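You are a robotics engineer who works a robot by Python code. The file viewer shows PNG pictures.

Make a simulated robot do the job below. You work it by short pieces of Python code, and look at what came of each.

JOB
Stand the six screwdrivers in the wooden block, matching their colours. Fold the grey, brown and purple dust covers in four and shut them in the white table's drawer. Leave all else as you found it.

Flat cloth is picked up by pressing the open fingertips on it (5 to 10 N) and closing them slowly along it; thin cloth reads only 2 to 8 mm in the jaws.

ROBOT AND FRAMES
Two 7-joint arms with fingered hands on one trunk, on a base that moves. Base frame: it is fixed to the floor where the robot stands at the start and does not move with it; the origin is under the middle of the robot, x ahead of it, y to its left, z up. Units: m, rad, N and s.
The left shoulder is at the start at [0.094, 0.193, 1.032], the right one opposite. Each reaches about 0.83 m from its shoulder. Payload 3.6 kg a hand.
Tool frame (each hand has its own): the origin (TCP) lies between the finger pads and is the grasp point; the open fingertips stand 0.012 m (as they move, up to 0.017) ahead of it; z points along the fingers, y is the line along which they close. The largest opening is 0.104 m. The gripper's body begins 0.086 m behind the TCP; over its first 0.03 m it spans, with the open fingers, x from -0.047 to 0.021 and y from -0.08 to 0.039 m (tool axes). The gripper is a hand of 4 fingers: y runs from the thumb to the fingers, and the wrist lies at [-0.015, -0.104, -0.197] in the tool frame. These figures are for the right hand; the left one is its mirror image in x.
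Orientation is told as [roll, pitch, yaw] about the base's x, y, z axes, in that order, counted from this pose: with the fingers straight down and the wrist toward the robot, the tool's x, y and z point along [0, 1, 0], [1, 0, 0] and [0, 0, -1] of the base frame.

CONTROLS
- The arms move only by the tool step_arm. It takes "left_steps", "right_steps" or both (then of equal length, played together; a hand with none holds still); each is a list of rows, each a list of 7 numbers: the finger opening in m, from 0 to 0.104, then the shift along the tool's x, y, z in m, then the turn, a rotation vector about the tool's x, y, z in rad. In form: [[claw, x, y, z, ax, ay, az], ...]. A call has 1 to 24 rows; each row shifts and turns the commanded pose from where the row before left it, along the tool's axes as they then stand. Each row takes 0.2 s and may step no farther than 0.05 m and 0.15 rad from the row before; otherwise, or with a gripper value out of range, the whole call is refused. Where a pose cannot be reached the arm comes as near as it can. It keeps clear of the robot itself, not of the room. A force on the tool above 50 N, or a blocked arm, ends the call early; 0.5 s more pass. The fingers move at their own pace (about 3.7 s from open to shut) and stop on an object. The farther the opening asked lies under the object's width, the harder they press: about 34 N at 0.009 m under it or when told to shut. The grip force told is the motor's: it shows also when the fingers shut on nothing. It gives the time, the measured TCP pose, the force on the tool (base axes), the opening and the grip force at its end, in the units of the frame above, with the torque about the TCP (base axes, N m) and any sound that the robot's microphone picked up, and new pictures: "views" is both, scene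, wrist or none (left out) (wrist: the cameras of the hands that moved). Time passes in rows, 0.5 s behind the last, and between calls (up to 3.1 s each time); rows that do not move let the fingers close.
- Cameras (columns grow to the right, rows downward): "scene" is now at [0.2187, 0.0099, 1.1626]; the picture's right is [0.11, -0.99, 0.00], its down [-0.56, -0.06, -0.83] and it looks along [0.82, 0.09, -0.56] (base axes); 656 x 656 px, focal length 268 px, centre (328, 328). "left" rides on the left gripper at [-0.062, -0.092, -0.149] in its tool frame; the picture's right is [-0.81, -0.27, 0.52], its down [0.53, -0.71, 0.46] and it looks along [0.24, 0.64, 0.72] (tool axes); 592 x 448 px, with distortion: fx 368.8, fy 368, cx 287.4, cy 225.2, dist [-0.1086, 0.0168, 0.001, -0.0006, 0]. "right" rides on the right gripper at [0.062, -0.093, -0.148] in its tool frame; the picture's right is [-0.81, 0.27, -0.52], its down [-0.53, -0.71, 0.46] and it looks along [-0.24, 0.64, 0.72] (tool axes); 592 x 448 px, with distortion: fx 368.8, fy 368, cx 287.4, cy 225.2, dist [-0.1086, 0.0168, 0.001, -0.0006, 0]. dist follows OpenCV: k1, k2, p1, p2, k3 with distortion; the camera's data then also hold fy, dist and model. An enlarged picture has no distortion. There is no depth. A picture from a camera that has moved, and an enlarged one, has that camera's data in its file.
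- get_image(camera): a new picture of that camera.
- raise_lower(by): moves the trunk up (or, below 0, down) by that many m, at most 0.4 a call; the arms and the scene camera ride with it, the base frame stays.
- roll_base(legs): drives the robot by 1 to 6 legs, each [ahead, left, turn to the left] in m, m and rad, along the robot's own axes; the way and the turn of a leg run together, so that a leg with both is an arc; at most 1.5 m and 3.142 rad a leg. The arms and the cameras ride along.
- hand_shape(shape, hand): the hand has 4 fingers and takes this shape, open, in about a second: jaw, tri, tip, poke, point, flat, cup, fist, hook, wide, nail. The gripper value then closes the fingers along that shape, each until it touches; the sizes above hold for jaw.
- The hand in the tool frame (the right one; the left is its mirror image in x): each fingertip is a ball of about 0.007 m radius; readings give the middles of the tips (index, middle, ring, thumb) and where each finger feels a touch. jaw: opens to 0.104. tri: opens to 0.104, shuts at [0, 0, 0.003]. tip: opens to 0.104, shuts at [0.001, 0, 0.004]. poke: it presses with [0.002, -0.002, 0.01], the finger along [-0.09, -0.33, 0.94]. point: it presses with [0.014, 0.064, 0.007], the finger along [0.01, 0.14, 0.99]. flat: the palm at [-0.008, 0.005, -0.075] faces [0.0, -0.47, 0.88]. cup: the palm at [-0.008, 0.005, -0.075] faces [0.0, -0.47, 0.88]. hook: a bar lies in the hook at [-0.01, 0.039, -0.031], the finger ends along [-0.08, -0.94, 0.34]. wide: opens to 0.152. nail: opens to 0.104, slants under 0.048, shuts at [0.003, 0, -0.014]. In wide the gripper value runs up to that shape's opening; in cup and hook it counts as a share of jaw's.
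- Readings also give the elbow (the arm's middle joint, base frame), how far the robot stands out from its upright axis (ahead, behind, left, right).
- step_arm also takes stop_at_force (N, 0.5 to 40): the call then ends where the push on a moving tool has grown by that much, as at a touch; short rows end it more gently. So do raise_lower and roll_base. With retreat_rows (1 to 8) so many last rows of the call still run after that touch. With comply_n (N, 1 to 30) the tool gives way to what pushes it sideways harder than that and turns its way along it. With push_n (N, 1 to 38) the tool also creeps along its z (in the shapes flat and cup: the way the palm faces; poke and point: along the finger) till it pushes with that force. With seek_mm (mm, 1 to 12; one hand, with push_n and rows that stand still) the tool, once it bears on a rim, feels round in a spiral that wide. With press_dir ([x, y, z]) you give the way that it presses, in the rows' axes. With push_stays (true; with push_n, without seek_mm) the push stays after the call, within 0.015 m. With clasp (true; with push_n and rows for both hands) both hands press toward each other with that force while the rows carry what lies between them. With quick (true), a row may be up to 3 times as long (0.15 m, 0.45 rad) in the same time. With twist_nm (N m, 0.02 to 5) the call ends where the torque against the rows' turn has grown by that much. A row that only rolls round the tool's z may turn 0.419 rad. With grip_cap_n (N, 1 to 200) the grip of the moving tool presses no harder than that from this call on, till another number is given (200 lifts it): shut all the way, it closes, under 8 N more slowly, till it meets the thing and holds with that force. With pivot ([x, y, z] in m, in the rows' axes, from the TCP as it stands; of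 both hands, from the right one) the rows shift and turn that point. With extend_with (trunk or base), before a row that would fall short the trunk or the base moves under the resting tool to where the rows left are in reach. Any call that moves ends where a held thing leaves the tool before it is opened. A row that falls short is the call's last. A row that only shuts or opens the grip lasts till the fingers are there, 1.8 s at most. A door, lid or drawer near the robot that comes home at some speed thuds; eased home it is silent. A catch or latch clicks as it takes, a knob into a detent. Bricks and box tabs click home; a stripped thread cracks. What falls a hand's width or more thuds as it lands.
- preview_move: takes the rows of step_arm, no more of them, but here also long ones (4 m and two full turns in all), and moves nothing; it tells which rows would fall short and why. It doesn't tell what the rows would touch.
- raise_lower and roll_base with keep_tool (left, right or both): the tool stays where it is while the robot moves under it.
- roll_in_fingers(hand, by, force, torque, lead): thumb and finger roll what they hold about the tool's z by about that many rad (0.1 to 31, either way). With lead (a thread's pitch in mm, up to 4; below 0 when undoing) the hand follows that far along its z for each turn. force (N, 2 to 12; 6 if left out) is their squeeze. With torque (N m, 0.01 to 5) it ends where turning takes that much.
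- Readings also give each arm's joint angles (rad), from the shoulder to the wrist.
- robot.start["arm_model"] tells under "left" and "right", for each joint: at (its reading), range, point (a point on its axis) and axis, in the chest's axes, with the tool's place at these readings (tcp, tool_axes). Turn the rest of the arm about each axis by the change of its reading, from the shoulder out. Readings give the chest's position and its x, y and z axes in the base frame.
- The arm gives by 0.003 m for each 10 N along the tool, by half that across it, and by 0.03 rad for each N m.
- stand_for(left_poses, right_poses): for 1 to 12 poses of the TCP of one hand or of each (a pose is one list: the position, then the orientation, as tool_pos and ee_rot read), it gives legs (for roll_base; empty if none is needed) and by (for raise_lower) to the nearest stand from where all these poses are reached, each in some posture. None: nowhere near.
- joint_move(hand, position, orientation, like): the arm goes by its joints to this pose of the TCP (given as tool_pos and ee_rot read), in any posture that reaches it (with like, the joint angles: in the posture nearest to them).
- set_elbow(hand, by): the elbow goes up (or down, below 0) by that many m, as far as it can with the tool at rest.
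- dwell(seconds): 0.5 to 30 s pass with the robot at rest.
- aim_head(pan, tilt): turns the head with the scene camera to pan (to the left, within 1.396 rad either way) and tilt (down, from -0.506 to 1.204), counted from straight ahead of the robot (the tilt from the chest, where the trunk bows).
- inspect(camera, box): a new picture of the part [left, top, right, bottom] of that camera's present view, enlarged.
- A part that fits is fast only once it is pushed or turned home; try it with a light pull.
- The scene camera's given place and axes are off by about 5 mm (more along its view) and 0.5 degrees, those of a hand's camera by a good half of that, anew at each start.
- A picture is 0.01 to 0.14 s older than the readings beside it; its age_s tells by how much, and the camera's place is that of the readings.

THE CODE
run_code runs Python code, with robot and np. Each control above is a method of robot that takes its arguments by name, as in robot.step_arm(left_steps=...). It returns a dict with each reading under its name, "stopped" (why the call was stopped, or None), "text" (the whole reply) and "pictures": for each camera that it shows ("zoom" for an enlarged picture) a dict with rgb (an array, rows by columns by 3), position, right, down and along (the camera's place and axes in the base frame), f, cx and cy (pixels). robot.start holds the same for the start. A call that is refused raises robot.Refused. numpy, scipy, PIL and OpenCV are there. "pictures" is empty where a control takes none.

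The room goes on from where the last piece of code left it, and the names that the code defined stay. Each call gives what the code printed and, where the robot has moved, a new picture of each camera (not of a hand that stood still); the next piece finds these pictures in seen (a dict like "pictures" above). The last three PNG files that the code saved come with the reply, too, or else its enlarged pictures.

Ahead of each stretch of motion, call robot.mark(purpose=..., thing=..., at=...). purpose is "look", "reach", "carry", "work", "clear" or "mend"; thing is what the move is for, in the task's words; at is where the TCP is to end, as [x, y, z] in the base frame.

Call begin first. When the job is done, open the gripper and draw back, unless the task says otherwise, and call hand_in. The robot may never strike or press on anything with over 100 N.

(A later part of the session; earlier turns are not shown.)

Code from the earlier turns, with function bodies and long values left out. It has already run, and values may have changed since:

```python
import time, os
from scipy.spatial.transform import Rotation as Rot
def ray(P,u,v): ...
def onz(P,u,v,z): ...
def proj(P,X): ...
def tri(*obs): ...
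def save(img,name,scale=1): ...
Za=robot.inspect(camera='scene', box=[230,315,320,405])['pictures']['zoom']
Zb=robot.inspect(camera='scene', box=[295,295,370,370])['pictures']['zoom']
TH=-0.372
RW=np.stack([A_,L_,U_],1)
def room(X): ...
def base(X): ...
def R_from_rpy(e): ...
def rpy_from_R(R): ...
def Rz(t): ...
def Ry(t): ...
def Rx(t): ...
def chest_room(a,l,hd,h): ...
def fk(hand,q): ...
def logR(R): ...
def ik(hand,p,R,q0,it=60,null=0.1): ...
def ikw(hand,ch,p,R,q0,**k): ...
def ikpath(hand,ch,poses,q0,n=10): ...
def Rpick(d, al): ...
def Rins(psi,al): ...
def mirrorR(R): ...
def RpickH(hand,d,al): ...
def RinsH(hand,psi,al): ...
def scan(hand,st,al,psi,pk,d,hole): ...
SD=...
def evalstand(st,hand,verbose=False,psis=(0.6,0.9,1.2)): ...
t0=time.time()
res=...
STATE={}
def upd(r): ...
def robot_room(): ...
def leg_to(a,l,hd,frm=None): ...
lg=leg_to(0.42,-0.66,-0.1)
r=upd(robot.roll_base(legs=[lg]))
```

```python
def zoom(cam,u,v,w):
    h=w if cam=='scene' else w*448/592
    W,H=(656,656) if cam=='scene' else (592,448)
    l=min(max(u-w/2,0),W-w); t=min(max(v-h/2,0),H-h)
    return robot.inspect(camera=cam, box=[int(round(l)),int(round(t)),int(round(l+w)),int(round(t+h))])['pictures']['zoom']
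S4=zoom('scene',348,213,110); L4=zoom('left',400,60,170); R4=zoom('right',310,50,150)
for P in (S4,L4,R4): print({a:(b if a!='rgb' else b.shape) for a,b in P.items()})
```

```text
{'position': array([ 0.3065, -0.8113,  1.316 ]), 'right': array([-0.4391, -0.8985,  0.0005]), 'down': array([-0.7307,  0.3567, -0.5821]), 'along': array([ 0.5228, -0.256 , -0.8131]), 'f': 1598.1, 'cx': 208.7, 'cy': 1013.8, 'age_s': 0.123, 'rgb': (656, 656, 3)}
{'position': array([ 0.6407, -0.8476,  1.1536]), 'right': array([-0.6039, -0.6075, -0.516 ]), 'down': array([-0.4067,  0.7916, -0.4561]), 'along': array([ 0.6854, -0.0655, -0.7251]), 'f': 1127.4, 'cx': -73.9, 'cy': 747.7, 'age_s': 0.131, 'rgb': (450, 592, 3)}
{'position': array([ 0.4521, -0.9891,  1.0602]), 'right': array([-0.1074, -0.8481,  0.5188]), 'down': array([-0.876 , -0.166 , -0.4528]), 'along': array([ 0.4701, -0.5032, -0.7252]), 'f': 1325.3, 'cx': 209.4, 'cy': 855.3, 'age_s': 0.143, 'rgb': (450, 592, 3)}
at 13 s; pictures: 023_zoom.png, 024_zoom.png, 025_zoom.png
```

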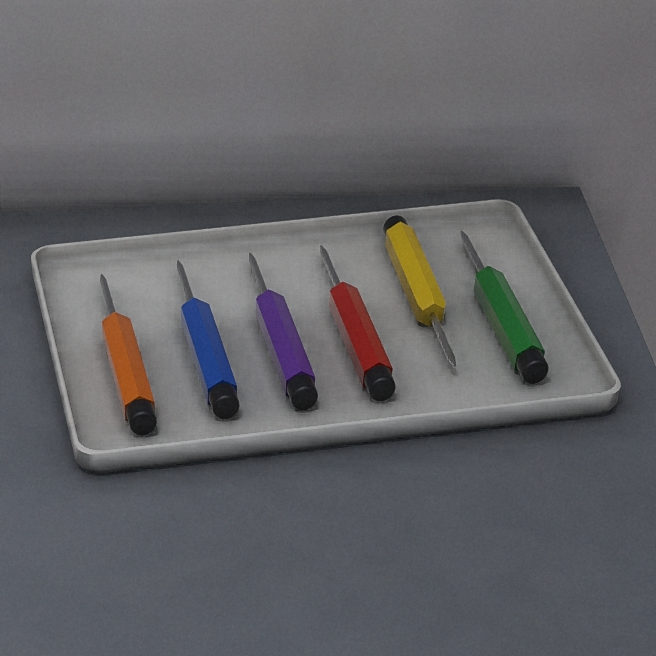

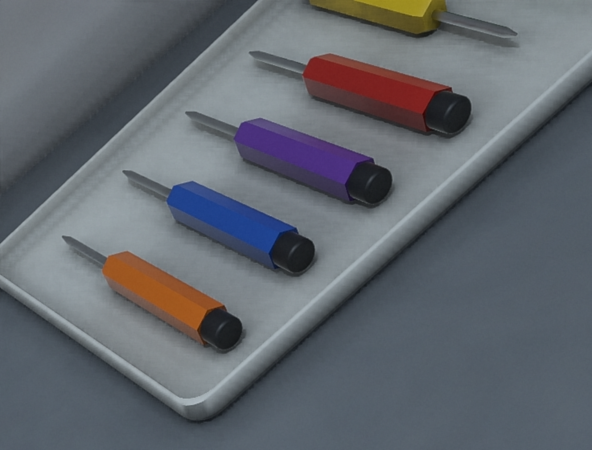

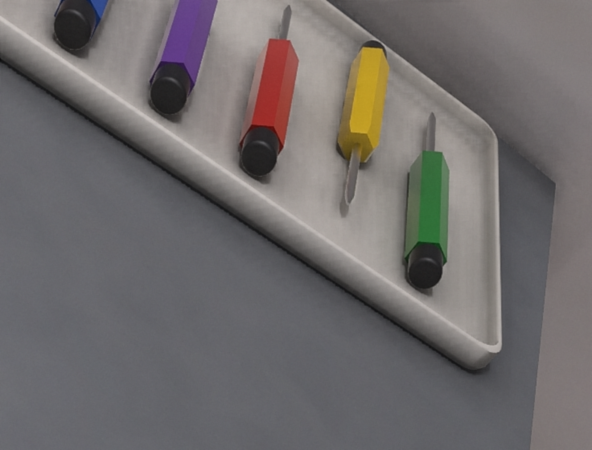

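```python
tS=dict(orange=(102,274),blue=(179,261),purple=(251,253),red=(322,246),yellow=(454,372),green=(463,231))
cS=dict(orange=(143,421),blue=(225,405),purple=(304,396),red=(381,387),green=(534,369))
tL=dict(orange=(62,237),blue=(122,172),purple=(186,113),red=(249,53),yellow=(518,36))
cL=dict(orange=(229,334),blue=(301,258),purple=(379,188),red=(458,115))
tR=dict(red=(288,5),yellow=(348,205),green=(432,112)); cR=dict(blue=(73,31),purple=(168,96),red=(258,158),green=(425,271))
tB=dict(orange=(135,319),blue=(186,303),purple=(238,290),red=(288,277),yellow=(458,317),green=(383,254))
for n in tS:
    for lab,ds in (('tip',(tS,tL,tR)),('cap',(cS,cL,cR))):
        ob=[(P,*d[n]) for P,d in zip((S4,L4,R4),ds) if n in d]
        if len(ob)>1:
            X,e=tri(*ob); print(n,lab,room(X),e, 'S on .83',room(onz(*ob[0],0.83)))
    X,e=tri((S4,*tS[n]),(Zb,*tB[n])); print('    S4+Zb tip',room(X),e)
S4b=zoom('scene',205,255,110); L4b=zoom('left',270,260,110); L4c=zoom('left',150,340,110)
```

```text
orange tip [ 1.4167 -0.6541  0.8373] [0.005, 0.005] S on .83 [ 1.4393 -0.6558  0.83  ]
orange cap [ 1.2771 -0.6676  0.8407] [0.0045, 0.0045] S on .83 [ 1.2999 -0.6706  0.83  ]
    S4+Zb tip [ 1.4452 -0.6564  0.8245] [0.0019, 0.0019]
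blue tip [ 1.4361 -0.6978  0.8317] [0.005, 0.005] S on .83 [ 1.4492 -0.6997  0.83  ]
blue cap [ 1.3164 -0.716   0.816 ] [0.0084, 0.0043, 0.0043] S on .83 [ 1.3102 -0.7135  0.83  ]
    S4+Zb tip [ 1.4577 -0.7008  0.8232] [0.0018, 0.0018]
purple tip [ 1.4411 -0.7387  0.8313] [0.0054, 0.0054] S on .83 [ 1.4543 -0.7411  0.83  ]
purple cap [ 1.319  -0.7575  0.8173] [0.0083, 0.0041, 0.0044] S on .83 [ 1.3147 -0.7549  0.83  ]
    S4+Zb tip [ 1.4614 -0.7425  0.8238] [0.002, 0.002]
red tip [ 1.4677 -0.7849  0.8162] [0.0075, 0.0041, 0.0041] S on .83 [ 1.4584 -0.7821  0.83  ]
red cap [ 1.3225 -0.7988  0.8182] [0.0082, 0.0038, 0.0047] S on .83 [ 1.3193 -0.7957  0.83  ]
    S4+Zb tip [ 1.4649 -0.7838  0.8243] [0.0019, 0.0019]
yellow tip [ 1.3388 -0.8406  0.8169] [0.0061, 0.0029, 0.0035] S on .83 [ 1.3296 -0.8359  0.83  ]
    S4+Zb tip [ 1.3361 -0.8377  0.8254] [0.0003, 0.0003]
green tip [ 1.5316 -0.8788  0.7941] [0.0024, 0.0024] S on .83 [ 1.4679 -0.8651  0.83  ]
green cap [ 1.3958 -0.898   0.786 ] [0.0013, 0.0013] S on .83 [ 1.3288 -0.8783  0.83  ]
    S4+Zb tip [ 1.4761 -0.8681  0.823 ] [0.0022, 0.0022]
at 13 s; pictures: 026_zoom.png, 027_zoom.png, 028_zoom.png
```

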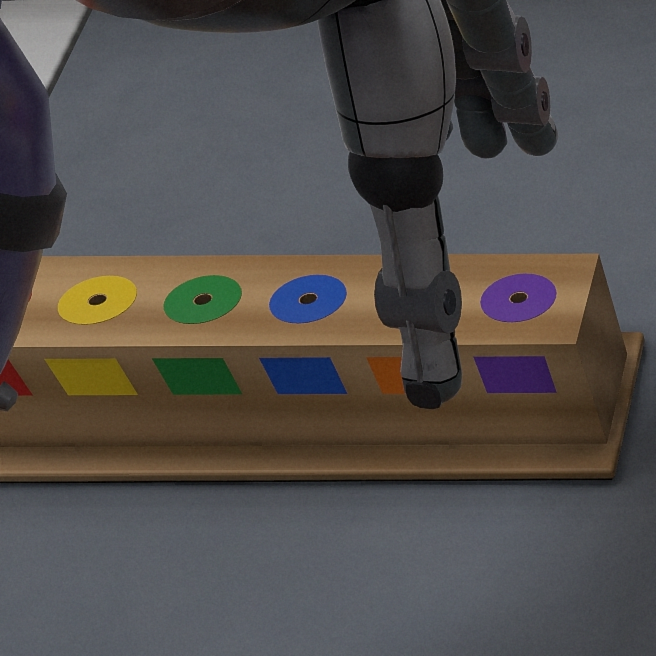

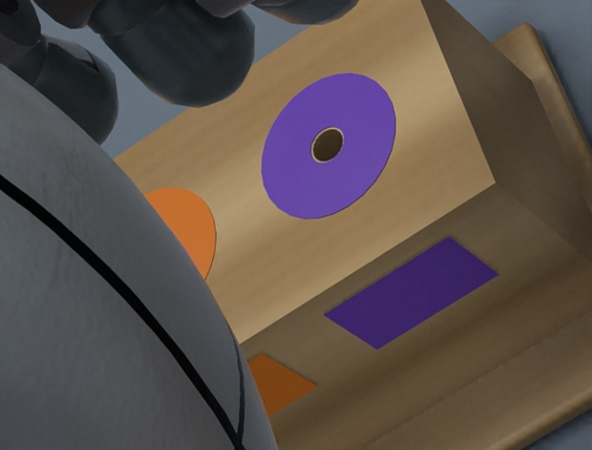

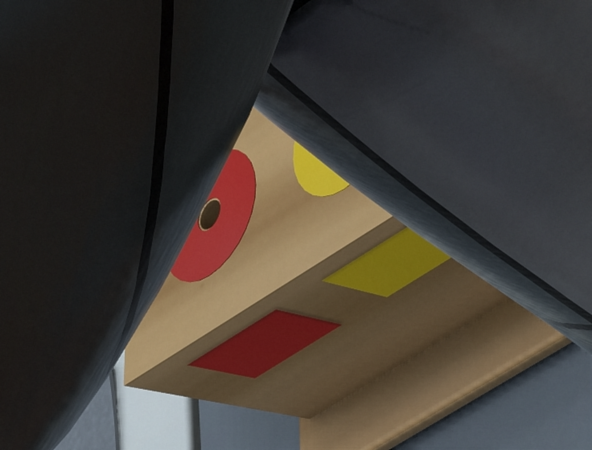

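```python
L4f=zoom('left',250,205,100); R4f=zoom('right',330,205,100); S4r=zoom('scene',420,312,90)
ST4=dict(STATE)
def toolT(hand,S=None):
    S=STATE if S is None else S
    return np.array(S[hand+'_tool_pos'],float), R_from_rpy(S[hand+'_ee_rot'])
def tips_w(hand,S=None):
    S=STATE if S is None else S
    p,R=toolT(hand,S); return np.array(S[hand+'_fingertips'])@R.T+p
print(proj(L4f,tips_w('left')),proj(R4f,tips_w('right')),proj(S4r,tips_w('right')),proj(S4b,tips_w('left')),sep='\n')
print(L4f['f'],R4f['f'],S4r['f'])
```

```text
[[ 430.3282  258.6582]
 [ 310.5882  344.9473]
 [ 167.6324  406.3284]
 [ 796.6146 1512.1865]]
[[ 136.4902  253.6326]
 [ 256.5545  345.0074]
 [ 403.9578  414.792 ]
 [-219.1386 1500.0438]]
[[208.6529 242.0739]
 [267.1746 244.7947]
 [332.1209 235.6697]
 [315.0863 607.9052]]
[[545.3458 165.0224]
 [497.4931 167.1507]
 [445.4985 156.5435]
 [446.7216 410.7901]]
2163.2 2160.2 1953.2
at 13 s; pictures: 029_zoom.png, 030_zoom.png, 031_zoom.png
```

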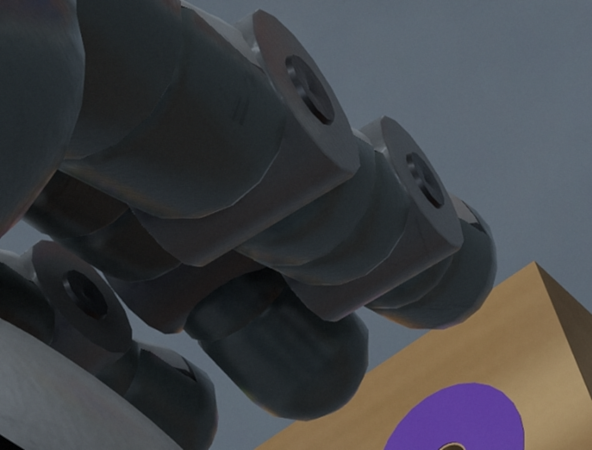

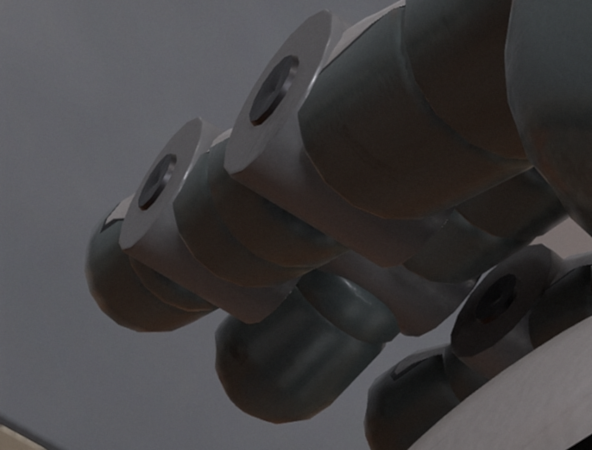

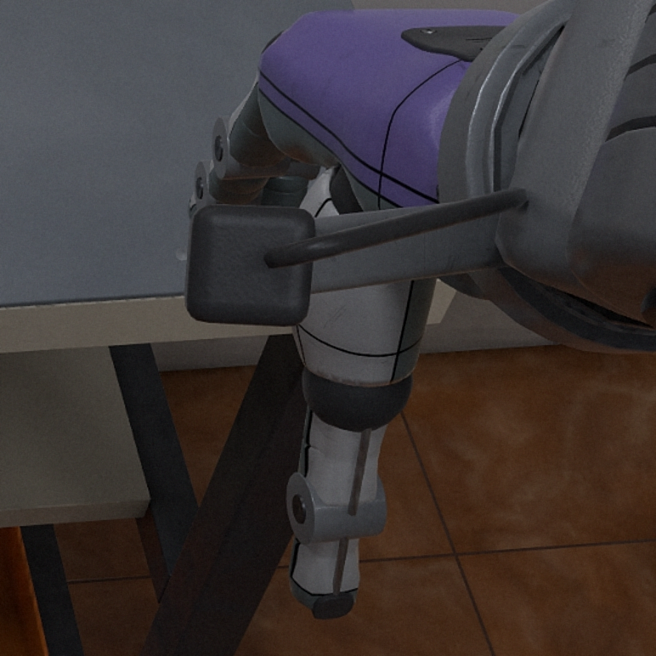

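```python
from scipy.optimize import least_squares
CAL={'scene':np.zeros(6),'left':np.zeros(6),'right':np.zeros(6)}
def corr(P,cam,c=None):
    c=CAL[cam] if c is None else c
    R=np.stack([P['right'],P['down'],P['along']],1); U,_,Vt=np.linalg.svd(R); R=U@Vt
    R2=R@Rot.from_rotvec(c[3:]).as_matrix()
    Q=dict(P); Q['position']=np.array(P['position'])+R@c[:3]; Q['right'],Q['down'],Q['along']=R2.T
    return Q
OBS=[]; KNOWN={}
def ob(cam,P,name,u,v,s=1.5): OBS.append((cam,P,name,u,v,s))
for n in tS:
    ob('scene',S4,n+'_tip',*tS[n]); ob('scene',S4,n+'_cap',*cS[n],2); ob('scene',Zb,n+'_tip',*tB[n],3)
for n in tL: ob('left',L4,n+'_tip',*tL[n])
for n in cL: ob('left',L4,n+'_cap',*cL[n],2)
for n in tR: ob('right',R4,n+'_tip',*tR[n])
for n in cR: ob('right',R4,n+'_cap',*cR[n],2)
for n,p in dict(yellow=(97,300),green=(203,299),blue=(308,298),purple=(519,297)).items(): ob('scene',S4b,n+'_hole',*p,1)
for n,p in dict(red=(130,320.5),yellow=(211,304.5),green=(290,289),blue=(365,274),orange=(438,260),purple=(509,246.5)).items():
    if n!='orange': ob('scene',Za,n+'_hole',*p,2)
ob('left',L4b,'purple_hole',327.5,145); ob('left',L4c,'red_hole',209.5,214.5)
ob('scene',S4b,'bTFR',575,344); ob('left',L4b,'bTFR',495,182,2); ob('scene',Za,'bTFR',574,256,2)
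ob('scene',S4b,'bTBR',598,254); ob('scene',Za,'bTBR',539,219,2)
ob('left',L4c,'bTFL',125,385,2); ob('scene',Za,'bTFL',85,354,2)
for n,a,b,c in (('TL',(473,356),(324,315),(504,280)),('TR',(544,356),(449,236),(551,271)),('BR',(556,393),(499,274),(552,301)),('BL',(486,393),(377,349),(506,310))):
    ob('scene',S4b,'lab'+n,*a); ob('left',L4b,'lab'+n,*b,2); ob('scene',Za,'lab'+n,*c,2)
ob('scene',S4,'benchBR',580,187); ob('right',R4,'benchBR',556,183,2); ob('scene',Zb,'benchBR',432,223,3)
tl=tips_w('left',ST4); tr_=tips_w('right',ST4)
for i,p in enumerate([(433,265),(304,355),(155,415)]): KNOWN['l%d'%i]=tl[i]; ob('left',L4f,'l%d'%i,*p,5)
for i,p in enumerate([(149,268),(280,358),(426,420)]): KNOWN['r%d'%i]=tr_[i]; ob('right',R4f,'r%d'%i,*p,5)
ob('scene',S4b,'l0',537,136,3); ob('scene',S4b,'l1',484,136,3)
def BA(verbose=True):
    names=sorted({o[2] for o in OBS if o[2] not in KNOWN}); idx={n:i for i,n in enumerate(names)}
    X0=np.array([tri(*[(corr(o[1],o[0]),o[3],o[4]) for o in OBS if o[2]==n])[0] for n in names])
    cams=['scene','left','right']; sig={'scene':np.r_[.005,.005,.008,.009,.009,.009],'left':np.r_[.003,.003,.004,.005,.005,.005],'right':np.r_[.003,.003,.004,.005,.005,.005]}
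    groups={}
    for o in OBS: groups.setdefault(id(o[1]),[]).append(o)
    def f(x):
        c={k:x[6*i:6*i+6] for i,k in enumerate(cams)}; X=x[18:].reshape(-1,3); out=[]
        for g in groups.values():
            Q=corr(g[0][1],g[0][0],c[g[0][0]])
            pp=proj(Q,np.array([KNOWN[o[2]] if o[2] in KNOWN else X[idx[o[2]]] for o in g]))
            out.append(((pp-np.array([o[3:5] for o in g]))/np.array([[o[5]] for o in g])).ravel())
        return np.concatenate(out+[c[k]/sig[k] for k in cams])
    s=least_squares(f,np.r_[np.concatenate([CAL[k] for k in cams]),X0.ravel()],loss='soft_l1',f_scale=2,x_scale=0.001)
    for i,k in enumerate(cams): CAL[k]=s.x[6*i:6*i+6]
    res=f(s.x); PT={n:s.x[18:].reshape(-1,3)[idx[n]] for n in names}
    if verbose:
        print('rms',np.sqrt(np.mean(res**2)),CAL); k=0
        for g in groups.values():
            for o in g:
                if np.abs(res[k:k+2]).max()>2: print('  big',o[0],o[2],res[k:k+2]*o[5])
                k+=2
    return PT
PT=BA()
for n in PT: print(n,room(PT[n]))
```

```text
Traceback (most recent call last):
  File "code18", line 13, in <module>
    ob('scene',S4,n+'_tip',*tS[n]); ob('scene',S4,n+'_cap',*cS[n],2); ob('scene',Zb,n+'_tip',*tB[n],3)
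                                                            ~~^^^
KeyError: 'yellow'
at 13 s; pictures: none, as the robot has not moved
```

```python
OBS=[]; KNOWN={}
for n in tS: ob('scene',S4,n+'_tip',*tS[n]); ob('scene',Zb,n+'_tip',*tB[n],3)
for n in cS: ob('scene',S4,n+'_cap',*cS[n],2)
for n in tL: ob('left',L4,n+'_tip',*tL[n])
for n in cL: ob('left',L4,n+'_cap',*cL[n],2)
for n in tR: ob('right',R4,n+'_tip',*tR[n])
for n in cR: ob('right',R4,n+'_cap',*cR[n],2)
for n,p in dict(yellow=(97,300),green=(203,299),blue=(308,298),purple=(519,297)).items(): ob('scene',S4b,n+'_hole',*p,1)
for n,p in dict(red=(130,320.5),yellow=(211,304.5),green=(290,289),blue=(365,274),purple=(509,246.5)).items(): ob('scene',Za,n+'_hole',*p,2)
ob('left',L4b,'purple_hole',327.5,145); ob('left',L4c,'red_hole',209.5,214.5)
ob('scene',S4b,'bTFR',575,344); ob('left',L4b,'bTFR',495,182,2); ob('scene',Za,'bTFR',574,256,2)
ob('scene',S4b,'bTBR',598,254); ob('scene',Za,'bTBR',539,219,2)
ob('left',L4c,'bTFL',125,385,2); ob('scene',Za,'bTFL',85,354,2)
for n,a,b,c in (('TL',(473,356),(324,315),(504,280)),('TR',(544,356),(449,236),(551,271)),('BR',(556,393),(499,274),(552,301)),('BL',(486,393),(377,349),(506,310))):
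    ob('scene',S4b,'lab'+n,*a); ob('left',L4b,'lab'+n,*b,2); ob('scene',Za,'lab'+n,*c,2)
ob('scene',S4,'benchBR',580,187); ob('right',R4,'benchBR',556,183,2); ob('scene',Zb,'benchBR',432,223,3)
tl=tips_w('left',ST4); tr_=tips_w('right',ST4)
for i,p in enumerate([(433,265),(304,355),(155,415)]): KNOWN['l%d'%i]=tl[i]; ob('left',L4f,'l%d'%i,*p,5)
for i,p in enumerate([(149,268),(280,358),(426,420)]): KNOWN['r%d'%i]=tr_[i]; ob('right',R4f,'r%d'%i,*p,5)
ob('scene',S4b,'l0',537,136,3); ob('scene',S4b,'l1',484,136,3)
def BA(verbose=True):
    from collections import Counter
    cnt=Counter(o[2] for o in OBS); OB=[o for o in OBS if o[2] in KNOWN or cnt[o[2]]>1]
    names=sorted({o[2] for o in OB if o[2] not in KNOWN}); idx={n:i for i,n in enumerate(names)}
    X0=np.array([tri(*[(corr(o[1],o[0]),o[3],o[4]) for o in OB if o[2]==n])[0] for n in names])
    cams=['scene','left','right']; sig={'scene':np.r_[.005,.005,.008,.009,.009,.009],'left':np.r_[.003,.003,.004,.005,.005,.005],'right':np.r_[.003,.003,.004,.005,.005,.005]}
    groups={}
    for o in OB: groups.setdefault(id(o[1]),[]).append(o)
    def f(x):
        c={k:x[6*i:6*i+6] for i,k in enumerate(cams)}; X=x[18:].reshape(-1,3); out=[]
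        for g in groups.values():
            Q=corr(g[0][1],g[0][0],c[g[0][0]])
            pp=proj(Q,np.array([KNOWN[o[2]] if o[2] in KNOWN else X[idx[o[2]]] for o in g]))
            out.append(((pp-np.array([o[3:5] for o in g]))/np.array([[o[5]] for o in g])).ravel())
        return np.concatenate(out+[c[k]/sig[k] for k in cams])
    s=least_squares(f,np.r_[np.concatenate([CAL[k] for k in cams]),X0.ravel()],loss='soft_l1',f_scale=2,x_scale=0.001,max_nfev=30)
    for i,k in enumerate(cams): CAL[k]=s.x[6*i:6*i+6]
    res=f(s.x); PT={n:s.x[18:].reshape(-1,3)[idx[n]] for n in names}
    if verbose:
        print('rms',np.sqrt(np.mean(res**2)),CAL); k=0
        for g in groups.values():
            for o in g:
                if np.abs(res[k:k+2]).max()>2: print('  big',o[0],o[2],res[k:k+2]*o[5])
                k+=2
    return PT
PT=BA()
for n in PT: print(n,room(PT[n]))
```

```text
rms 0.45372307467460304 {'scene': array([ 0.0013,  0.0049,  0.0096, -0.0024, -0.0014,  0.0003]), 'left': array([ 0.0014, -0.001 ,  0.003 , -0.001 , -0.0052,  0.0007]), 'right': array([-0.0014, -0.001 , -0.0004,  0.0015, -0.0029,  0.0065])}
  big scene yellow_tip [ 1.2573 -3.0178]
bTBR [ 1.1812 -0.4922  0.8671]
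bTFL [ 1.1467 -0.2054  0.8649]
bTFR [ 1.124  -0.4874  0.8659]
benchBR [ 1.5397 -0.9523  0.8021]
blue_cap [ 1.3135 -0.7144  0.8144]
blue_hole [ 1.1632 -0.371   0.8658]
blue_tip [ 1.4576 -0.7005  0.8128]
green_cap [ 1.3378 -0.8814  0.8118]
green_hole [ 1.1663 -0.3265  0.8657]
green_tip [ 1.4722 -0.8658  0.8148]
labBL [ 1.1272 -0.4432  0.8398]
labBR [ 1.1254 -0.4728  0.8392]
labTL [ 1.1272 -0.4433  0.8596]
labTR [ 1.1252 -0.4728  0.8593]
orange_cap [ 1.3003 -0.6707  0.817 ]
orange_tip [ 1.4445 -0.6561  0.8144]
purple_cap [ 1.3167 -0.7556  0.8151]
purple_hole [ 1.1563 -0.4604  0.8657]
purple_tip [ 1.4602 -0.742   0.8138]
red_cap [ 1.3208 -0.797   0.8154]
red_hole [ 1.1741 -0.2367  0.8652]
red_tip [ 1.4619 -0.7823  0.8154]
yellow_hole [ 1.1698 -0.2814  0.8654]
yellow_tip [ 1.3375 -0.8386  0.8142]
at 13 s; pictures: none, as the robot has not moved
```

```python
lg=leg_to(0.76,-0.73,-0.1); print(lg)
robot.mark(purpose='reach', thing='purple screwdriver', at=base([1.34,-0.61,1.0]).tolist())
r=upd(robot.roll_base(legs=[lg])); print(r['stopped'], robot_room())
r=upd(robot.hand_shape(shape='tri',hand='left')); print(r['text'])
S5=zoom('scene',345,290,170)
```

```text
[0.34314867203569976, -0.06928819946107047, -0.01899999999999999]
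None [ 0.7623 -0.7342 -0.108 ]
time_s: 16.5
left_tool_pos: [1.0245, -1.0646, 1.0052]
left_ee_rot: [0.0, 0.0, -0.478]
left_wrist_force: [0.3, 0.1, 0.0]
left_moment: [-0.02, 0.03, -0.01]
left_grip_width: 0.1022
left_grip_force: 0.0
left_shape: tri
left_fingertips: [[-0.0077, 0.0578, 0.0035], [0.0095, 0.0585, 0.0043], [0.0255, -0.0073, -0.0517], [-0.0002, -0.0596, 0.0023]]
left_joint angles: [1.218, 0.525, -0.487, 1.892, 0.539, -1.742, 0.585]
left_elbow: [0.843, -0.789, 1.033]
right_tool_pos: [0.7758, -1.3116, 0.9122]
right_ee_rot: [-0.002, 0.002, -0.478]
right_wrist_force: [0.2, 0.2, 0.0]
right_moment: [-0.02, 0.03, -0.02]
right_grip_width: 0.1037
right_grip_force: 0.0
right_shape: jaw
right_fingertips: [[0.0055, 0.0582, 0.0026], [-0.0111, 0.0585, 0.0041], [-0.0282, 0.0588, 0.0007], [-0.0006, -0.0595, 0.0022]]
right_joint angles: [1.349, 0.962, -1.204, 2.26, -2.566, 1.429, -1.911]
right_elbow: [0.445, -1.45, 1.096]
trunk travel left (down, up): [-0.44, 0.096]
robot x, y, heading: [0.4438, -0.9615, -0.48]
stands out: [0.64, 0.26, 0.41, 0.5]
chest position: [0.4806, -0.9807, 1.2175]
chest axes: [[0.8081, -0.4194, -0.4135], [0.4607, 0.8876, 0.0], [0.367, -0.1905, 0.9105]]
head pan, tilt: [0.0, 0.949]
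at 17 s; pictures: scene, right, left, 034_zoom.png
```

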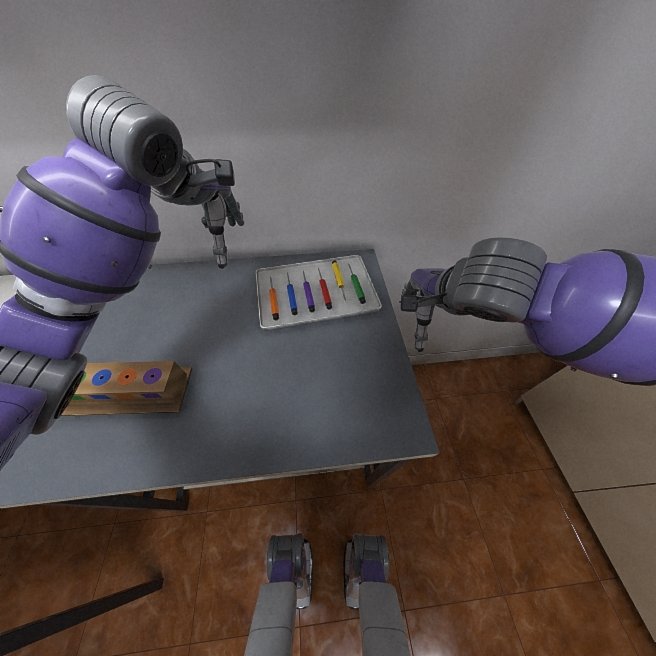

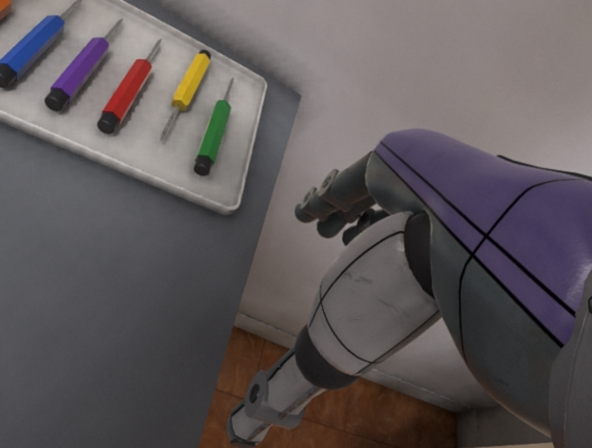

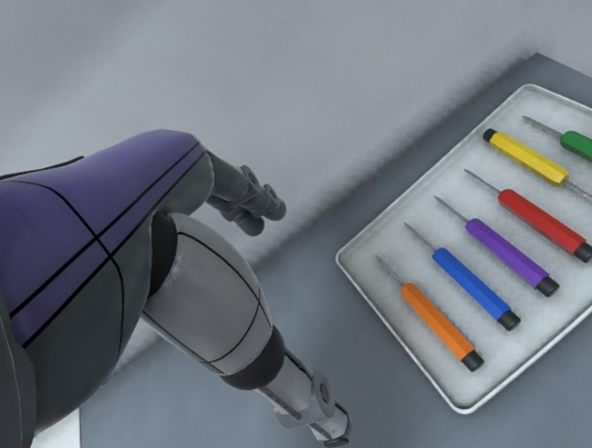

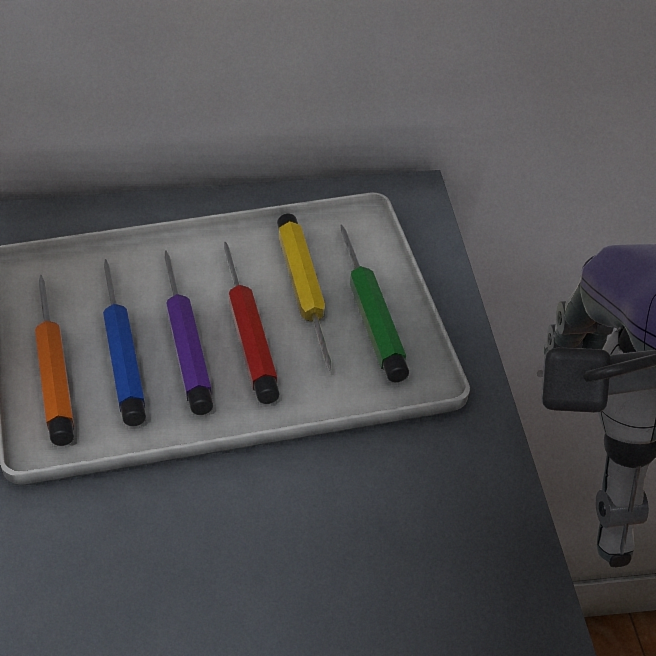

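```python
S5=zoom('scene',318,290,125); L5=zoom('left',470,240,240); R5=zoom('right',140,95,240)
for cam,P in (('scene',S5),('left',L5),('right',R5)):
    print(cam,{n:np.round(proj(corr(P,cam),PT[n+'_tip'])[0],1).tolist() for n in tS})
    print(cam,{n:np.round(proj(corr(P,cam),PT[n+'_cap'])[0],1).tolist() for n in cS})
```

```text
scene {'orange': [74.8, 257.5], 'blue': [165.2, 235.1], 'purple': [247.7, 223.9], 'red': [327.2, 213.2], 'yellow': [473.0, 391.9], 'green': [488.2, 188.4]}
scene {'orange': [101.3, 483.9], 'blue': [202.2, 455.4], 'purple': [294.8, 441.1], 'red': [386.3, 425.8], 'green': [565.0, 387.4]}
left {'orange': [58.1, 259.0], 'blue': [122.4, 184.6], 'purple': [193.8, 125.3], 'red': [266.2, 65.8], 'yellow': [664.2, 165.5], 'green': [413.7, -65.9]}
left {'orange': [309.2, 530.6], 'blue': [393.0, 428.9], 'purple': [494.2, 353.0], 'red': [596.9, 272.0], 'green': [785.1, 89.4]}
right {'orange': [37.5, -61.3], 'blue': [170.3, 4.4], 'purple': [270.1, 61.9], 'red': [359.6, 113.1], 'yellow': [366.2, 350.0], 'green': [527.7, 208.1]}
right {'orange': [-236.5, 119.8], 'blue': [-35.4, 192.4], 'purple': [106.9, 257.8], 'red': [236.5, 315.8], 'green': [465.9, 409.0]}
at 17 s; pictures: 036_zoom.png, 037_zoom.png, 038_zoom.png
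```

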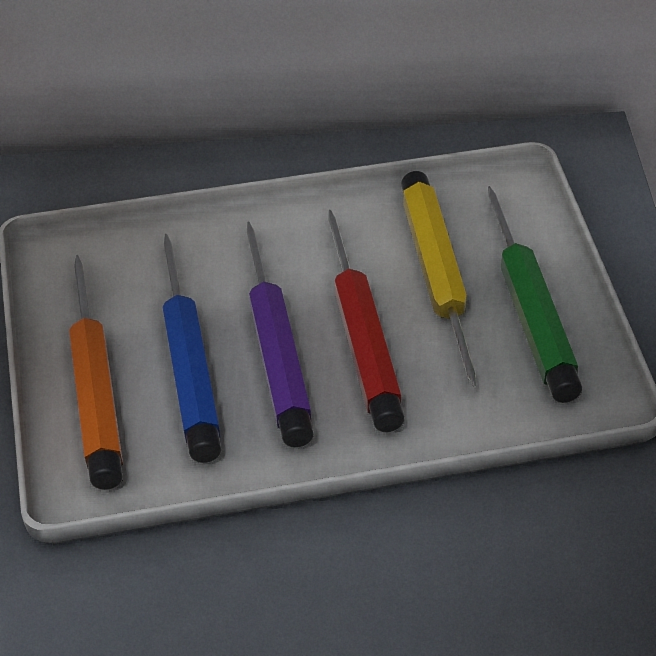

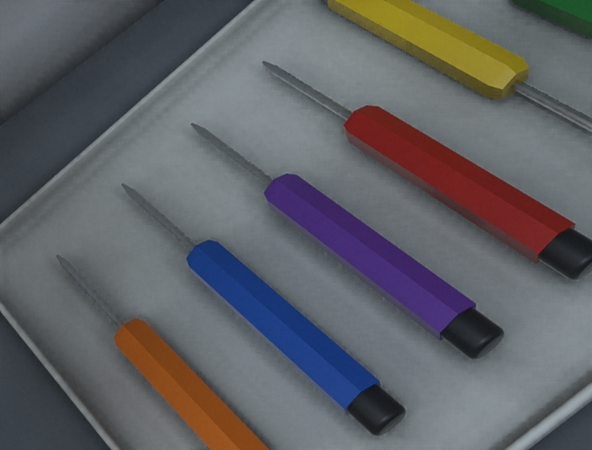

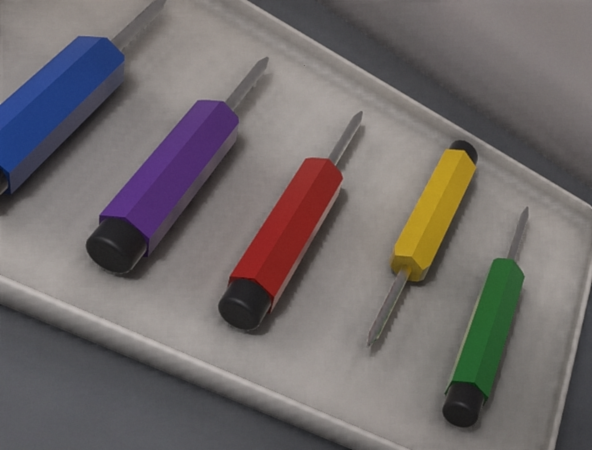

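```python
for n,p in dict(orange=(77.5,255),blue=(167,233),purple=(249,221),red=(330.5,209),yellow=(474,390),green=(489.5,185)).items(): ob('scene',S5,n+'_tip',*p)
for n,p in dict(orange=(106,480),blue=(206,452),purple=(298,438),red=(389,422),green=(567,392)).items(): ob('scene',S5,n+'_cap',*p,2.5)
for n,p in dict(orange=(57,255),blue=(122,183),purple=(192,124),red=(263,62)).items(): ob('left',L5,n+'_tip',*p)
for n,p in dict(blue=(389,423),purple=(489,345)).items(): ob('left',L5,n+'_cap',*p,2.5)
for n,p in dict(purple=(268,57),red=(362,111),yellow=(371,348),green=(526.5,206)).items(): ob('right',R5,n+'_tip',*p)
for n,p in dict(purple=(110,256),red=(240,313),green=(460,412)).items(): ob('right',R5,n+'_cap',*p,2.5)
ob('scene',S5,'benchBR',624,111)
# ridge at the handle's rear end, shoulder at its front end
for n,a,b,c in (('purple',(294,406),(467,312),(124,217)),('red',(385,391),(566,233),(252,278))):
    ob('scene',S5,n+'_rr',*a,2); ob('left',L5,n+'_rr',*b,2); ob('right',R5,n+'_rr',*c,2)
ob('scene',S5,'yellow_base',453,313,2); ob('left',L5,'yellow_base',518,87,2); ob('right',R5,'yellow_base',404,272,2)
PT=BA()
for n in PT:
    if n.split('_')[0] in tS: print(n,room(PT[n]))
for n in cS:
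    d=room(PT[n+'_tip']-PT[n+'_cap']); print(n,np.linalg.norm(d),np.arctan2(d[1],d[0]))
Q=corr(S5,'scene'); print('width',np.linalg.norm(onz(Q,186,425,0.817)-onz(Q,219,422,0.817)), 'shaft',np.linalg.norm(onz(Q,77.5,300,0.814)-onz(Q,87,300,0.814)))
print('yellow cap',room(onz(Q,414,176,0.816)), room(onz(Q,416,184,0.823)))
Q=corr(L4b,'left'); print('hole',np.linalg.norm(onz(Q,315,157,0.866)-onz(Q,340,133,0.866)),np.linalg.norm(onz(Q,317,135,0.866)-onz(Q,338,155,0.866)))
```

```text
rms 0.4867061981831158 {'scene': array([ 0.0015,  0.0059,  0.0087, -0.0021, -0.0019,  0.002 ]), 'left': array([ 0.0016, -0.001 ,  0.0029, -0.001 , -0.0065,  0.0011]), 'right': array([-0.0014, -0.0009,  0.0029,  0.0018, -0.0013,  0.0054])}
  big scene yellow_tip [ 1.9982 -3.5142]
blue_cap [ 1.3165 -0.7154  0.8118]
blue_hole [ 1.1639 -0.3704  0.8654]
blue_tip [ 1.4595 -0.7009  0.8117]
green_cap [ 1.3335 -0.8812  0.8131]
green_hole [ 1.1669 -0.3258  0.8655]
green_tip [ 1.4753 -0.867   0.8129]
orange_cap [ 1.3042 -0.6715  0.8139]
orange_tip [ 1.4479 -0.6566  0.8125]
purple_cap [ 1.3203 -0.757   0.8122]
purple_hole [ 1.157  -0.46    0.8651]
purple_rr [ 1.3291 -0.7567  0.8236]
purple_tip [ 1.4622 -0.7423  0.8128]
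red_cap [ 1.3246 -0.7986  0.8126]
red_hole [ 1.1746 -0.2358  0.8651]
red_rr [ 1.3336 -0.7976  0.8232]
red_tip [ 1.4667 -0.7838  0.8126]
yellow_base [ 1.3901 -0.8361  0.8106]
yellow_hole [ 1.1704 -0.2806  0.8653]
yellow_tip [ 1.3412 -0.8404  0.8115]
orange 0.1444791854230995 0.10309982852500307
blue 0.14375173965335983 0.1009683628174969
purple 0.14272284665410118 0.10336371745296652
red 0.1428666225859927 0.10363771823351886
green 0.1425045055919944 0.09987988984288955
width 0.014726646061115185 shaft 0.004576366527685579
yellow cap [ 1.4836 -0.829   0.816 ] [ 1.4694 -0.8282  0.823 ]
hole 0.0069662673351529435 0.007906503817396904
at 17 s; pictures: none, as the robot has not moved
```

```python
GRIP={'left':0.104,'right':0.104}
def cur(hand):
    p,R=toolT(hand); return room(p),RW.T@R
def expR(w): return Rot.from_rotvec(w).as_matrix()
def dense(p0,R0,wps,blend=0.03):
    P=[np.array(p0,float)]+[np.array(w[0],float) for w in wps]; Rs=[R0]+[w[1] for w in wps]
    pts=[];rs=[];seg=[]
    for i in range(len(wps)):
        w=logR(Rs[i+1]@Rs[i].T); L=max(np.linalg.norm(P[i+1]-P[i]),np.linalg.norm(w)/3); n=max(2,int(L/0.002))
        for s in np.linspace(0,1,n+1)[(0 if i==0 else 1):]:
            pts.append(P[i]+(P[i+1]-P[i])*s); rs.append(expR(w*s)@Rs[i]); seg.append(i)
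    pts=np.array(pts); q=Rot.from_matrix(np.array(rs)).as_quat()
    for i in range(1,len(q)):
        if q[i]@q[i-1]<0: q[i]*=-1
    k=int(blend/0.002/2)
    if k>0 and len(wps)>1:
        p2=pts.copy(); q2=q.copy()
        for i in range(len(pts)):
            m=min(k,i,len(pts)-1-i); p2[i]=pts[i-m:i+m+1].mean(0); q2[i]=q[i-m:i+m+1].mean(0)
        pts,q=p2,q2
    return pts,q,np.array(seg)
def timing(pts,q,v,w):
    Rr=Rot.from_quat(q); dp=np.linalg.norm(np.diff(pts,axis=0),axis=1); dw=(Rr[1:]*Rr[:-1].inv()).magnitude()
    return np.r_[0,np.cumsum(np.maximum(np.maximum(dp/v,dw/w),1e-9))]
def ease(n,e):
    s=np.ones(n)
    if e and n>=4: s[0]=0.6; s[-1]=0.35; s[-2]=0.7
    return np.cumsum(s)/s.sum(), s.sum()
def mkrows(hand,wps,v=0.045,w=0.14,blend=0.03,n=None,e=True,start=None):
    p0,R0=cur(hand) if start is None else start
    pts,q,seg=dense(p0,R0,wps,blend); T=timing(pts,q,v,w)
    if n is None:
        n=1
        while ease(n,e)[1]<T[-1]: n+=1
    fr,_=ease(n,e); rows=[]; p,R=np.array(p0),R0; g=GRIP[hand]; gs=[]
    for x in wps:
        if len(x)>2 and x[2] is not None: g=x[2]
        gs.append(g)
    for f in fr:
        t=f*T[-1]; pn=np.array([np.interp(t,T,pts[:,j]) for j in range(3)]); Rn=Rot.from_quat([np.interp(t,T,q[:,j]) for j in range(4)]).as_matrix()
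        i=min(np.searchsorted(T,t-1e-9),len(seg)-1)
        rows.append([float(gs[seg[i]])]+(R.T@(pn-p)).tolist()+logR(R.T@Rn).tolist()); p,R=pn,Rn
    return rows
def brief(hands=('left',)):
    for h in hands:
        p,R=cur(h); print(h,'p',p,'rpy',np.round(rpy_from_R(R),3),'F',room(STATE[h+'_wrist_force']).round(1),'w',STATE[h+'_grip_width'],'gf',STATE[h+'_grip_force'],'q',STATE[h+'_joint angles'],'elb',room(STATE[h+'_elbow']).round(2))
KNOWNKEYS=set(robot.start.keys())
def run(rowsd,quiet=False,**kw):
    n=len(next(iter(rowsd.values()))); k=int(np.ceil(n/24)); m=int(np.ceil(n/k))
    for i in range(0,n,m):
        r=upd(robot.step_arm(**{h+'_steps':x[i:i+m] for h,x in rowsd.items()},**kw))
        for h,x in rowsd.items(): GRIP[h]=x[i:i+m][-1][0]
        ex={a:b for a,b in r.items() if a not in KNOWNKEYS}
        if r['stopped'] or ex: print('  stopped:',r['stopped'],ex)
        if r['stopped']: break
    if not quiet: brief(list(rowsd))
    return r
def preview(rowsd):
    n=len(next(iter(rowsd.values()))); out={}
    for h,x in rowsd.items():
        k=int(np.ceil(n/24)); y=[]
        for i in range(0,n,k):
            p=np.zeros(3);R=np.eye(3)
            for row in x[i:i+k]: p=p+R@np.array(row[1:4]); R=R@expR(row[4:7])
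            y.append([x[i][0]]+p.tolist()+logR(R).tolist())
        out[h+'_steps']=y
    t=robot.preview_move(**out)['text']; ok='every row is in reach' in t
    if not ok: print('PREVIEW',t)
    return ok
def go(hand,wps,v=0.045,w=0.14,blend=0.03,n=None,e=True,pad=0,check=True,quiet=False,**kw):
    rows=mkrows(hand,wps,v,w,blend,n,e); rows+=[[rows[-1][0],0,0,0,0,0,0]]*pad
    if check and not preview({hand:rows}): raise RuntimeError('not in reach')
    return run({hand:rows},quiet=quiet,**kw)
def mark(purpose,thing,p): robot.mark(purpose=purpose,thing=thing,at=[round(float(x),4) for x in base(p)])
AL=0.05; GD=0.102
def sd_grasp(n):
    t=room(PT[n+'_tip']); ang=0.102+(np.pi if n=='yellow' else 0)
    d=np.array([np.cos(ang),np.sin(ang),0]); p=t-GD*d; p[2]=0.8165
    return p,RpickH('left',d,AL)
pg,Rg=sd_grasp('purple'); print(pg)
mark('reach','purple screwdriver',pg)
r=go('left',[(pg+[0,0,0.07],Rg,0.028),(pg+[0,0,0.03],Rg)],w=0.11)
print(STATE['left_fingertips'])
Lz=zoom('left',270,330,260); Sz=zoom('scene',305,290,110)
```

```text
[ 1.3608 -0.7527  0.8165]
  stopped: None {"left joints allow a turn about the tool's z of": [0.524, -2.967]}
left p [ 1.3607 -0.7529  0.8461] rpy [ 0.045  0.    -1.469] F [0.3 0.  0. ] w 0.0277 gf 0.0 q [1.309, 0.255, -0.696, 1.052, 1.175, -1.278, -0.991] elb [ 1.1  -0.52  1.03]
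[[-0.0083, 0.0213, 0.0051], [0.0099, 0.0192, 0.0041], [0.0253, -0.007, -0.0554], [0.0003, -0.0215, 0.003]]
at 20 s; pictures: scene, left, 041_zoom.png, 042_zoom.png
```

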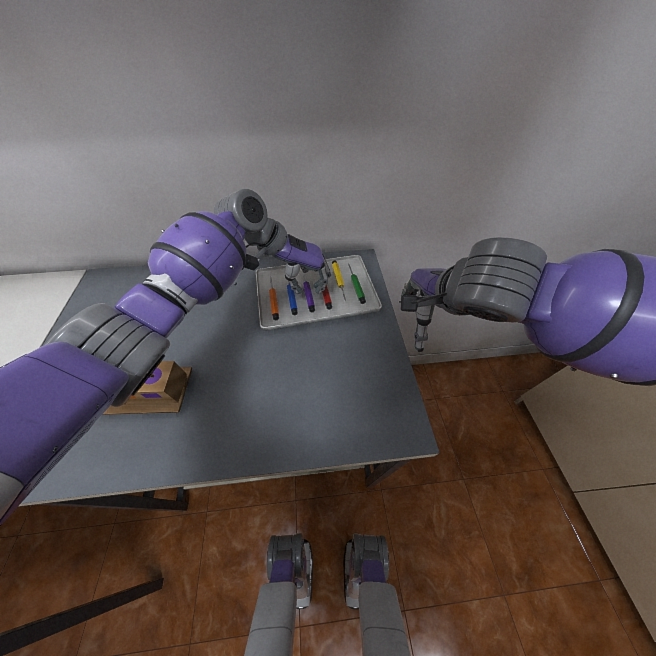

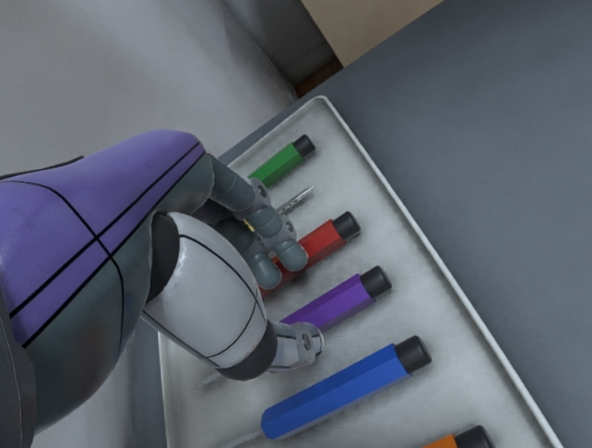

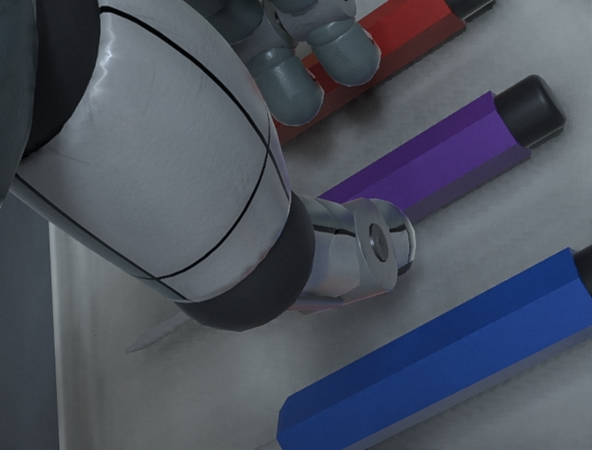

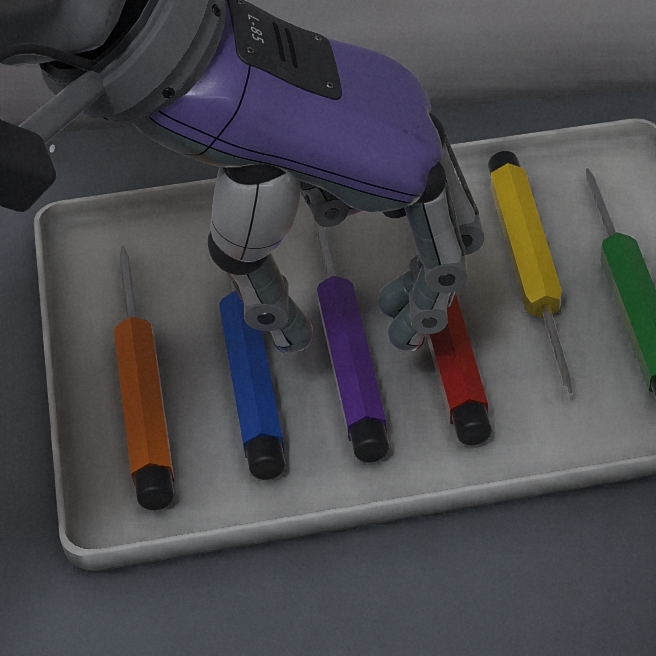

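```python
KNOWNKEYS|={"left joints allow a turn about the tool's z of","right joints allow a turn about the tool's z of"}
Q=corr(Lz,'left'); print(proj(Q,PT['purple_cap']),proj(Q,PT['purple_tip']))
Q2=corr(Sz,'scene'); print(proj(Q2,tips_w('left')), proj(Q,tips_w('left')))
print(room(onz(Q,551,98,0.8125)),room(onz(Q,126,351,0.8125)))
r=go('left',[(pg,Rg,0.0245)],n=6,stop_at_force=3)
print(r['text'])
Lz=zoom('left',290,300,200); Sz=zoom('scene',308,298,70)
```

```text
[[549.9949 100.135 ]] [[126.027  353.6601]]
[[406.8588 334.4036]
 [393.1524 299.6109]
 [311.5917 171.8195]
 [296.0563 331.2672]] [[352.839   60.1273]
 [293.1472 102.9005]
 [ 69.6724 148.7582]
 [372.7588 235.1304]]
[ 1.3198 -0.7573  0.8125] [ 1.4625 -0.7431  0.8125]
left p [ 1.3607 -0.7529  0.8168] rpy [ 0.054  0.    -1.468] F [0.2 0.3 0.1] w 0.0265 gf 0.1 q [1.281, 0.234, -0.7, 0.988, 1.166, -1.218, -1.054] elb [ 1.09 -0.52  1.02]
time_s: 21.9
left_tool_pos: [0.994, -1.196, 0.8168]
left_ee_rot: [0.054, 0.0, -1.84]
left_wrist_force: [0.3, 0.2, 0.1]
left_moment: [-0.02, 0.03, 0.0]
left_grip_width: 0.0265
left_grip_force: 0.1
left_shape: tri
left_fingertips: [[-0.0083, 0.0185, 0.0046], [0.0089, 0.0184, 0.0029], [0.0253, -0.007, -0.0554], [0.0007, -0.0199, 0.0028]]
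left_joint angles: [1.281, 0.234, -0.7, 0.988, 1.166, -1.218, -1.054]
left_elbow: [0.829, -0.884, 1.024]
right_tool_pos: [0.7759, -1.3116, 0.9122]
right_ee_rot: [-0.002, 0.002, -0.478]
right_wrist_force: [0.4, 0.3, 0.2]
right_moment: [-0.03, 0.06, -0.03]
right_grip_width: 0.1037
right_grip_force: 0.1
right_shape: jaw
right_fingertips: [[0.0055, 0.0582, 0.0026], [-0.0111, 0.0585, 0.0041], [-0.0282, 0.0588, 0.0007], [-0.0006, -0.0595, 0.0022]]
right_joint angles: [1.349, 0.962, -1.204, 2.26, -2.566, 1.429, -1.911]
right_elbow: [0.445, -1.45, 1.096]
left joints allow a turn about the tool's z of: [0.349, -2.793]
trunk travel left (down, up): [-0.44, 0.096]
robot x, y, heading: [0.4438, -0.9615, -0.48]
stands out: [0.64, 0.26, 0.32, 0.5]
chest position: [0.4806, -0.9808, 1.2175]
chest axes: [[0.8081, -0.4194, -0.4136], [0.4607, 0.8876, 0.0], [0.3671, -0.1905, 0.9105]]
head pan, tilt: [0.0, 0.949]
at 22 s; pictures: scene, left, 046_zoom.png, 047_zoom.png
```

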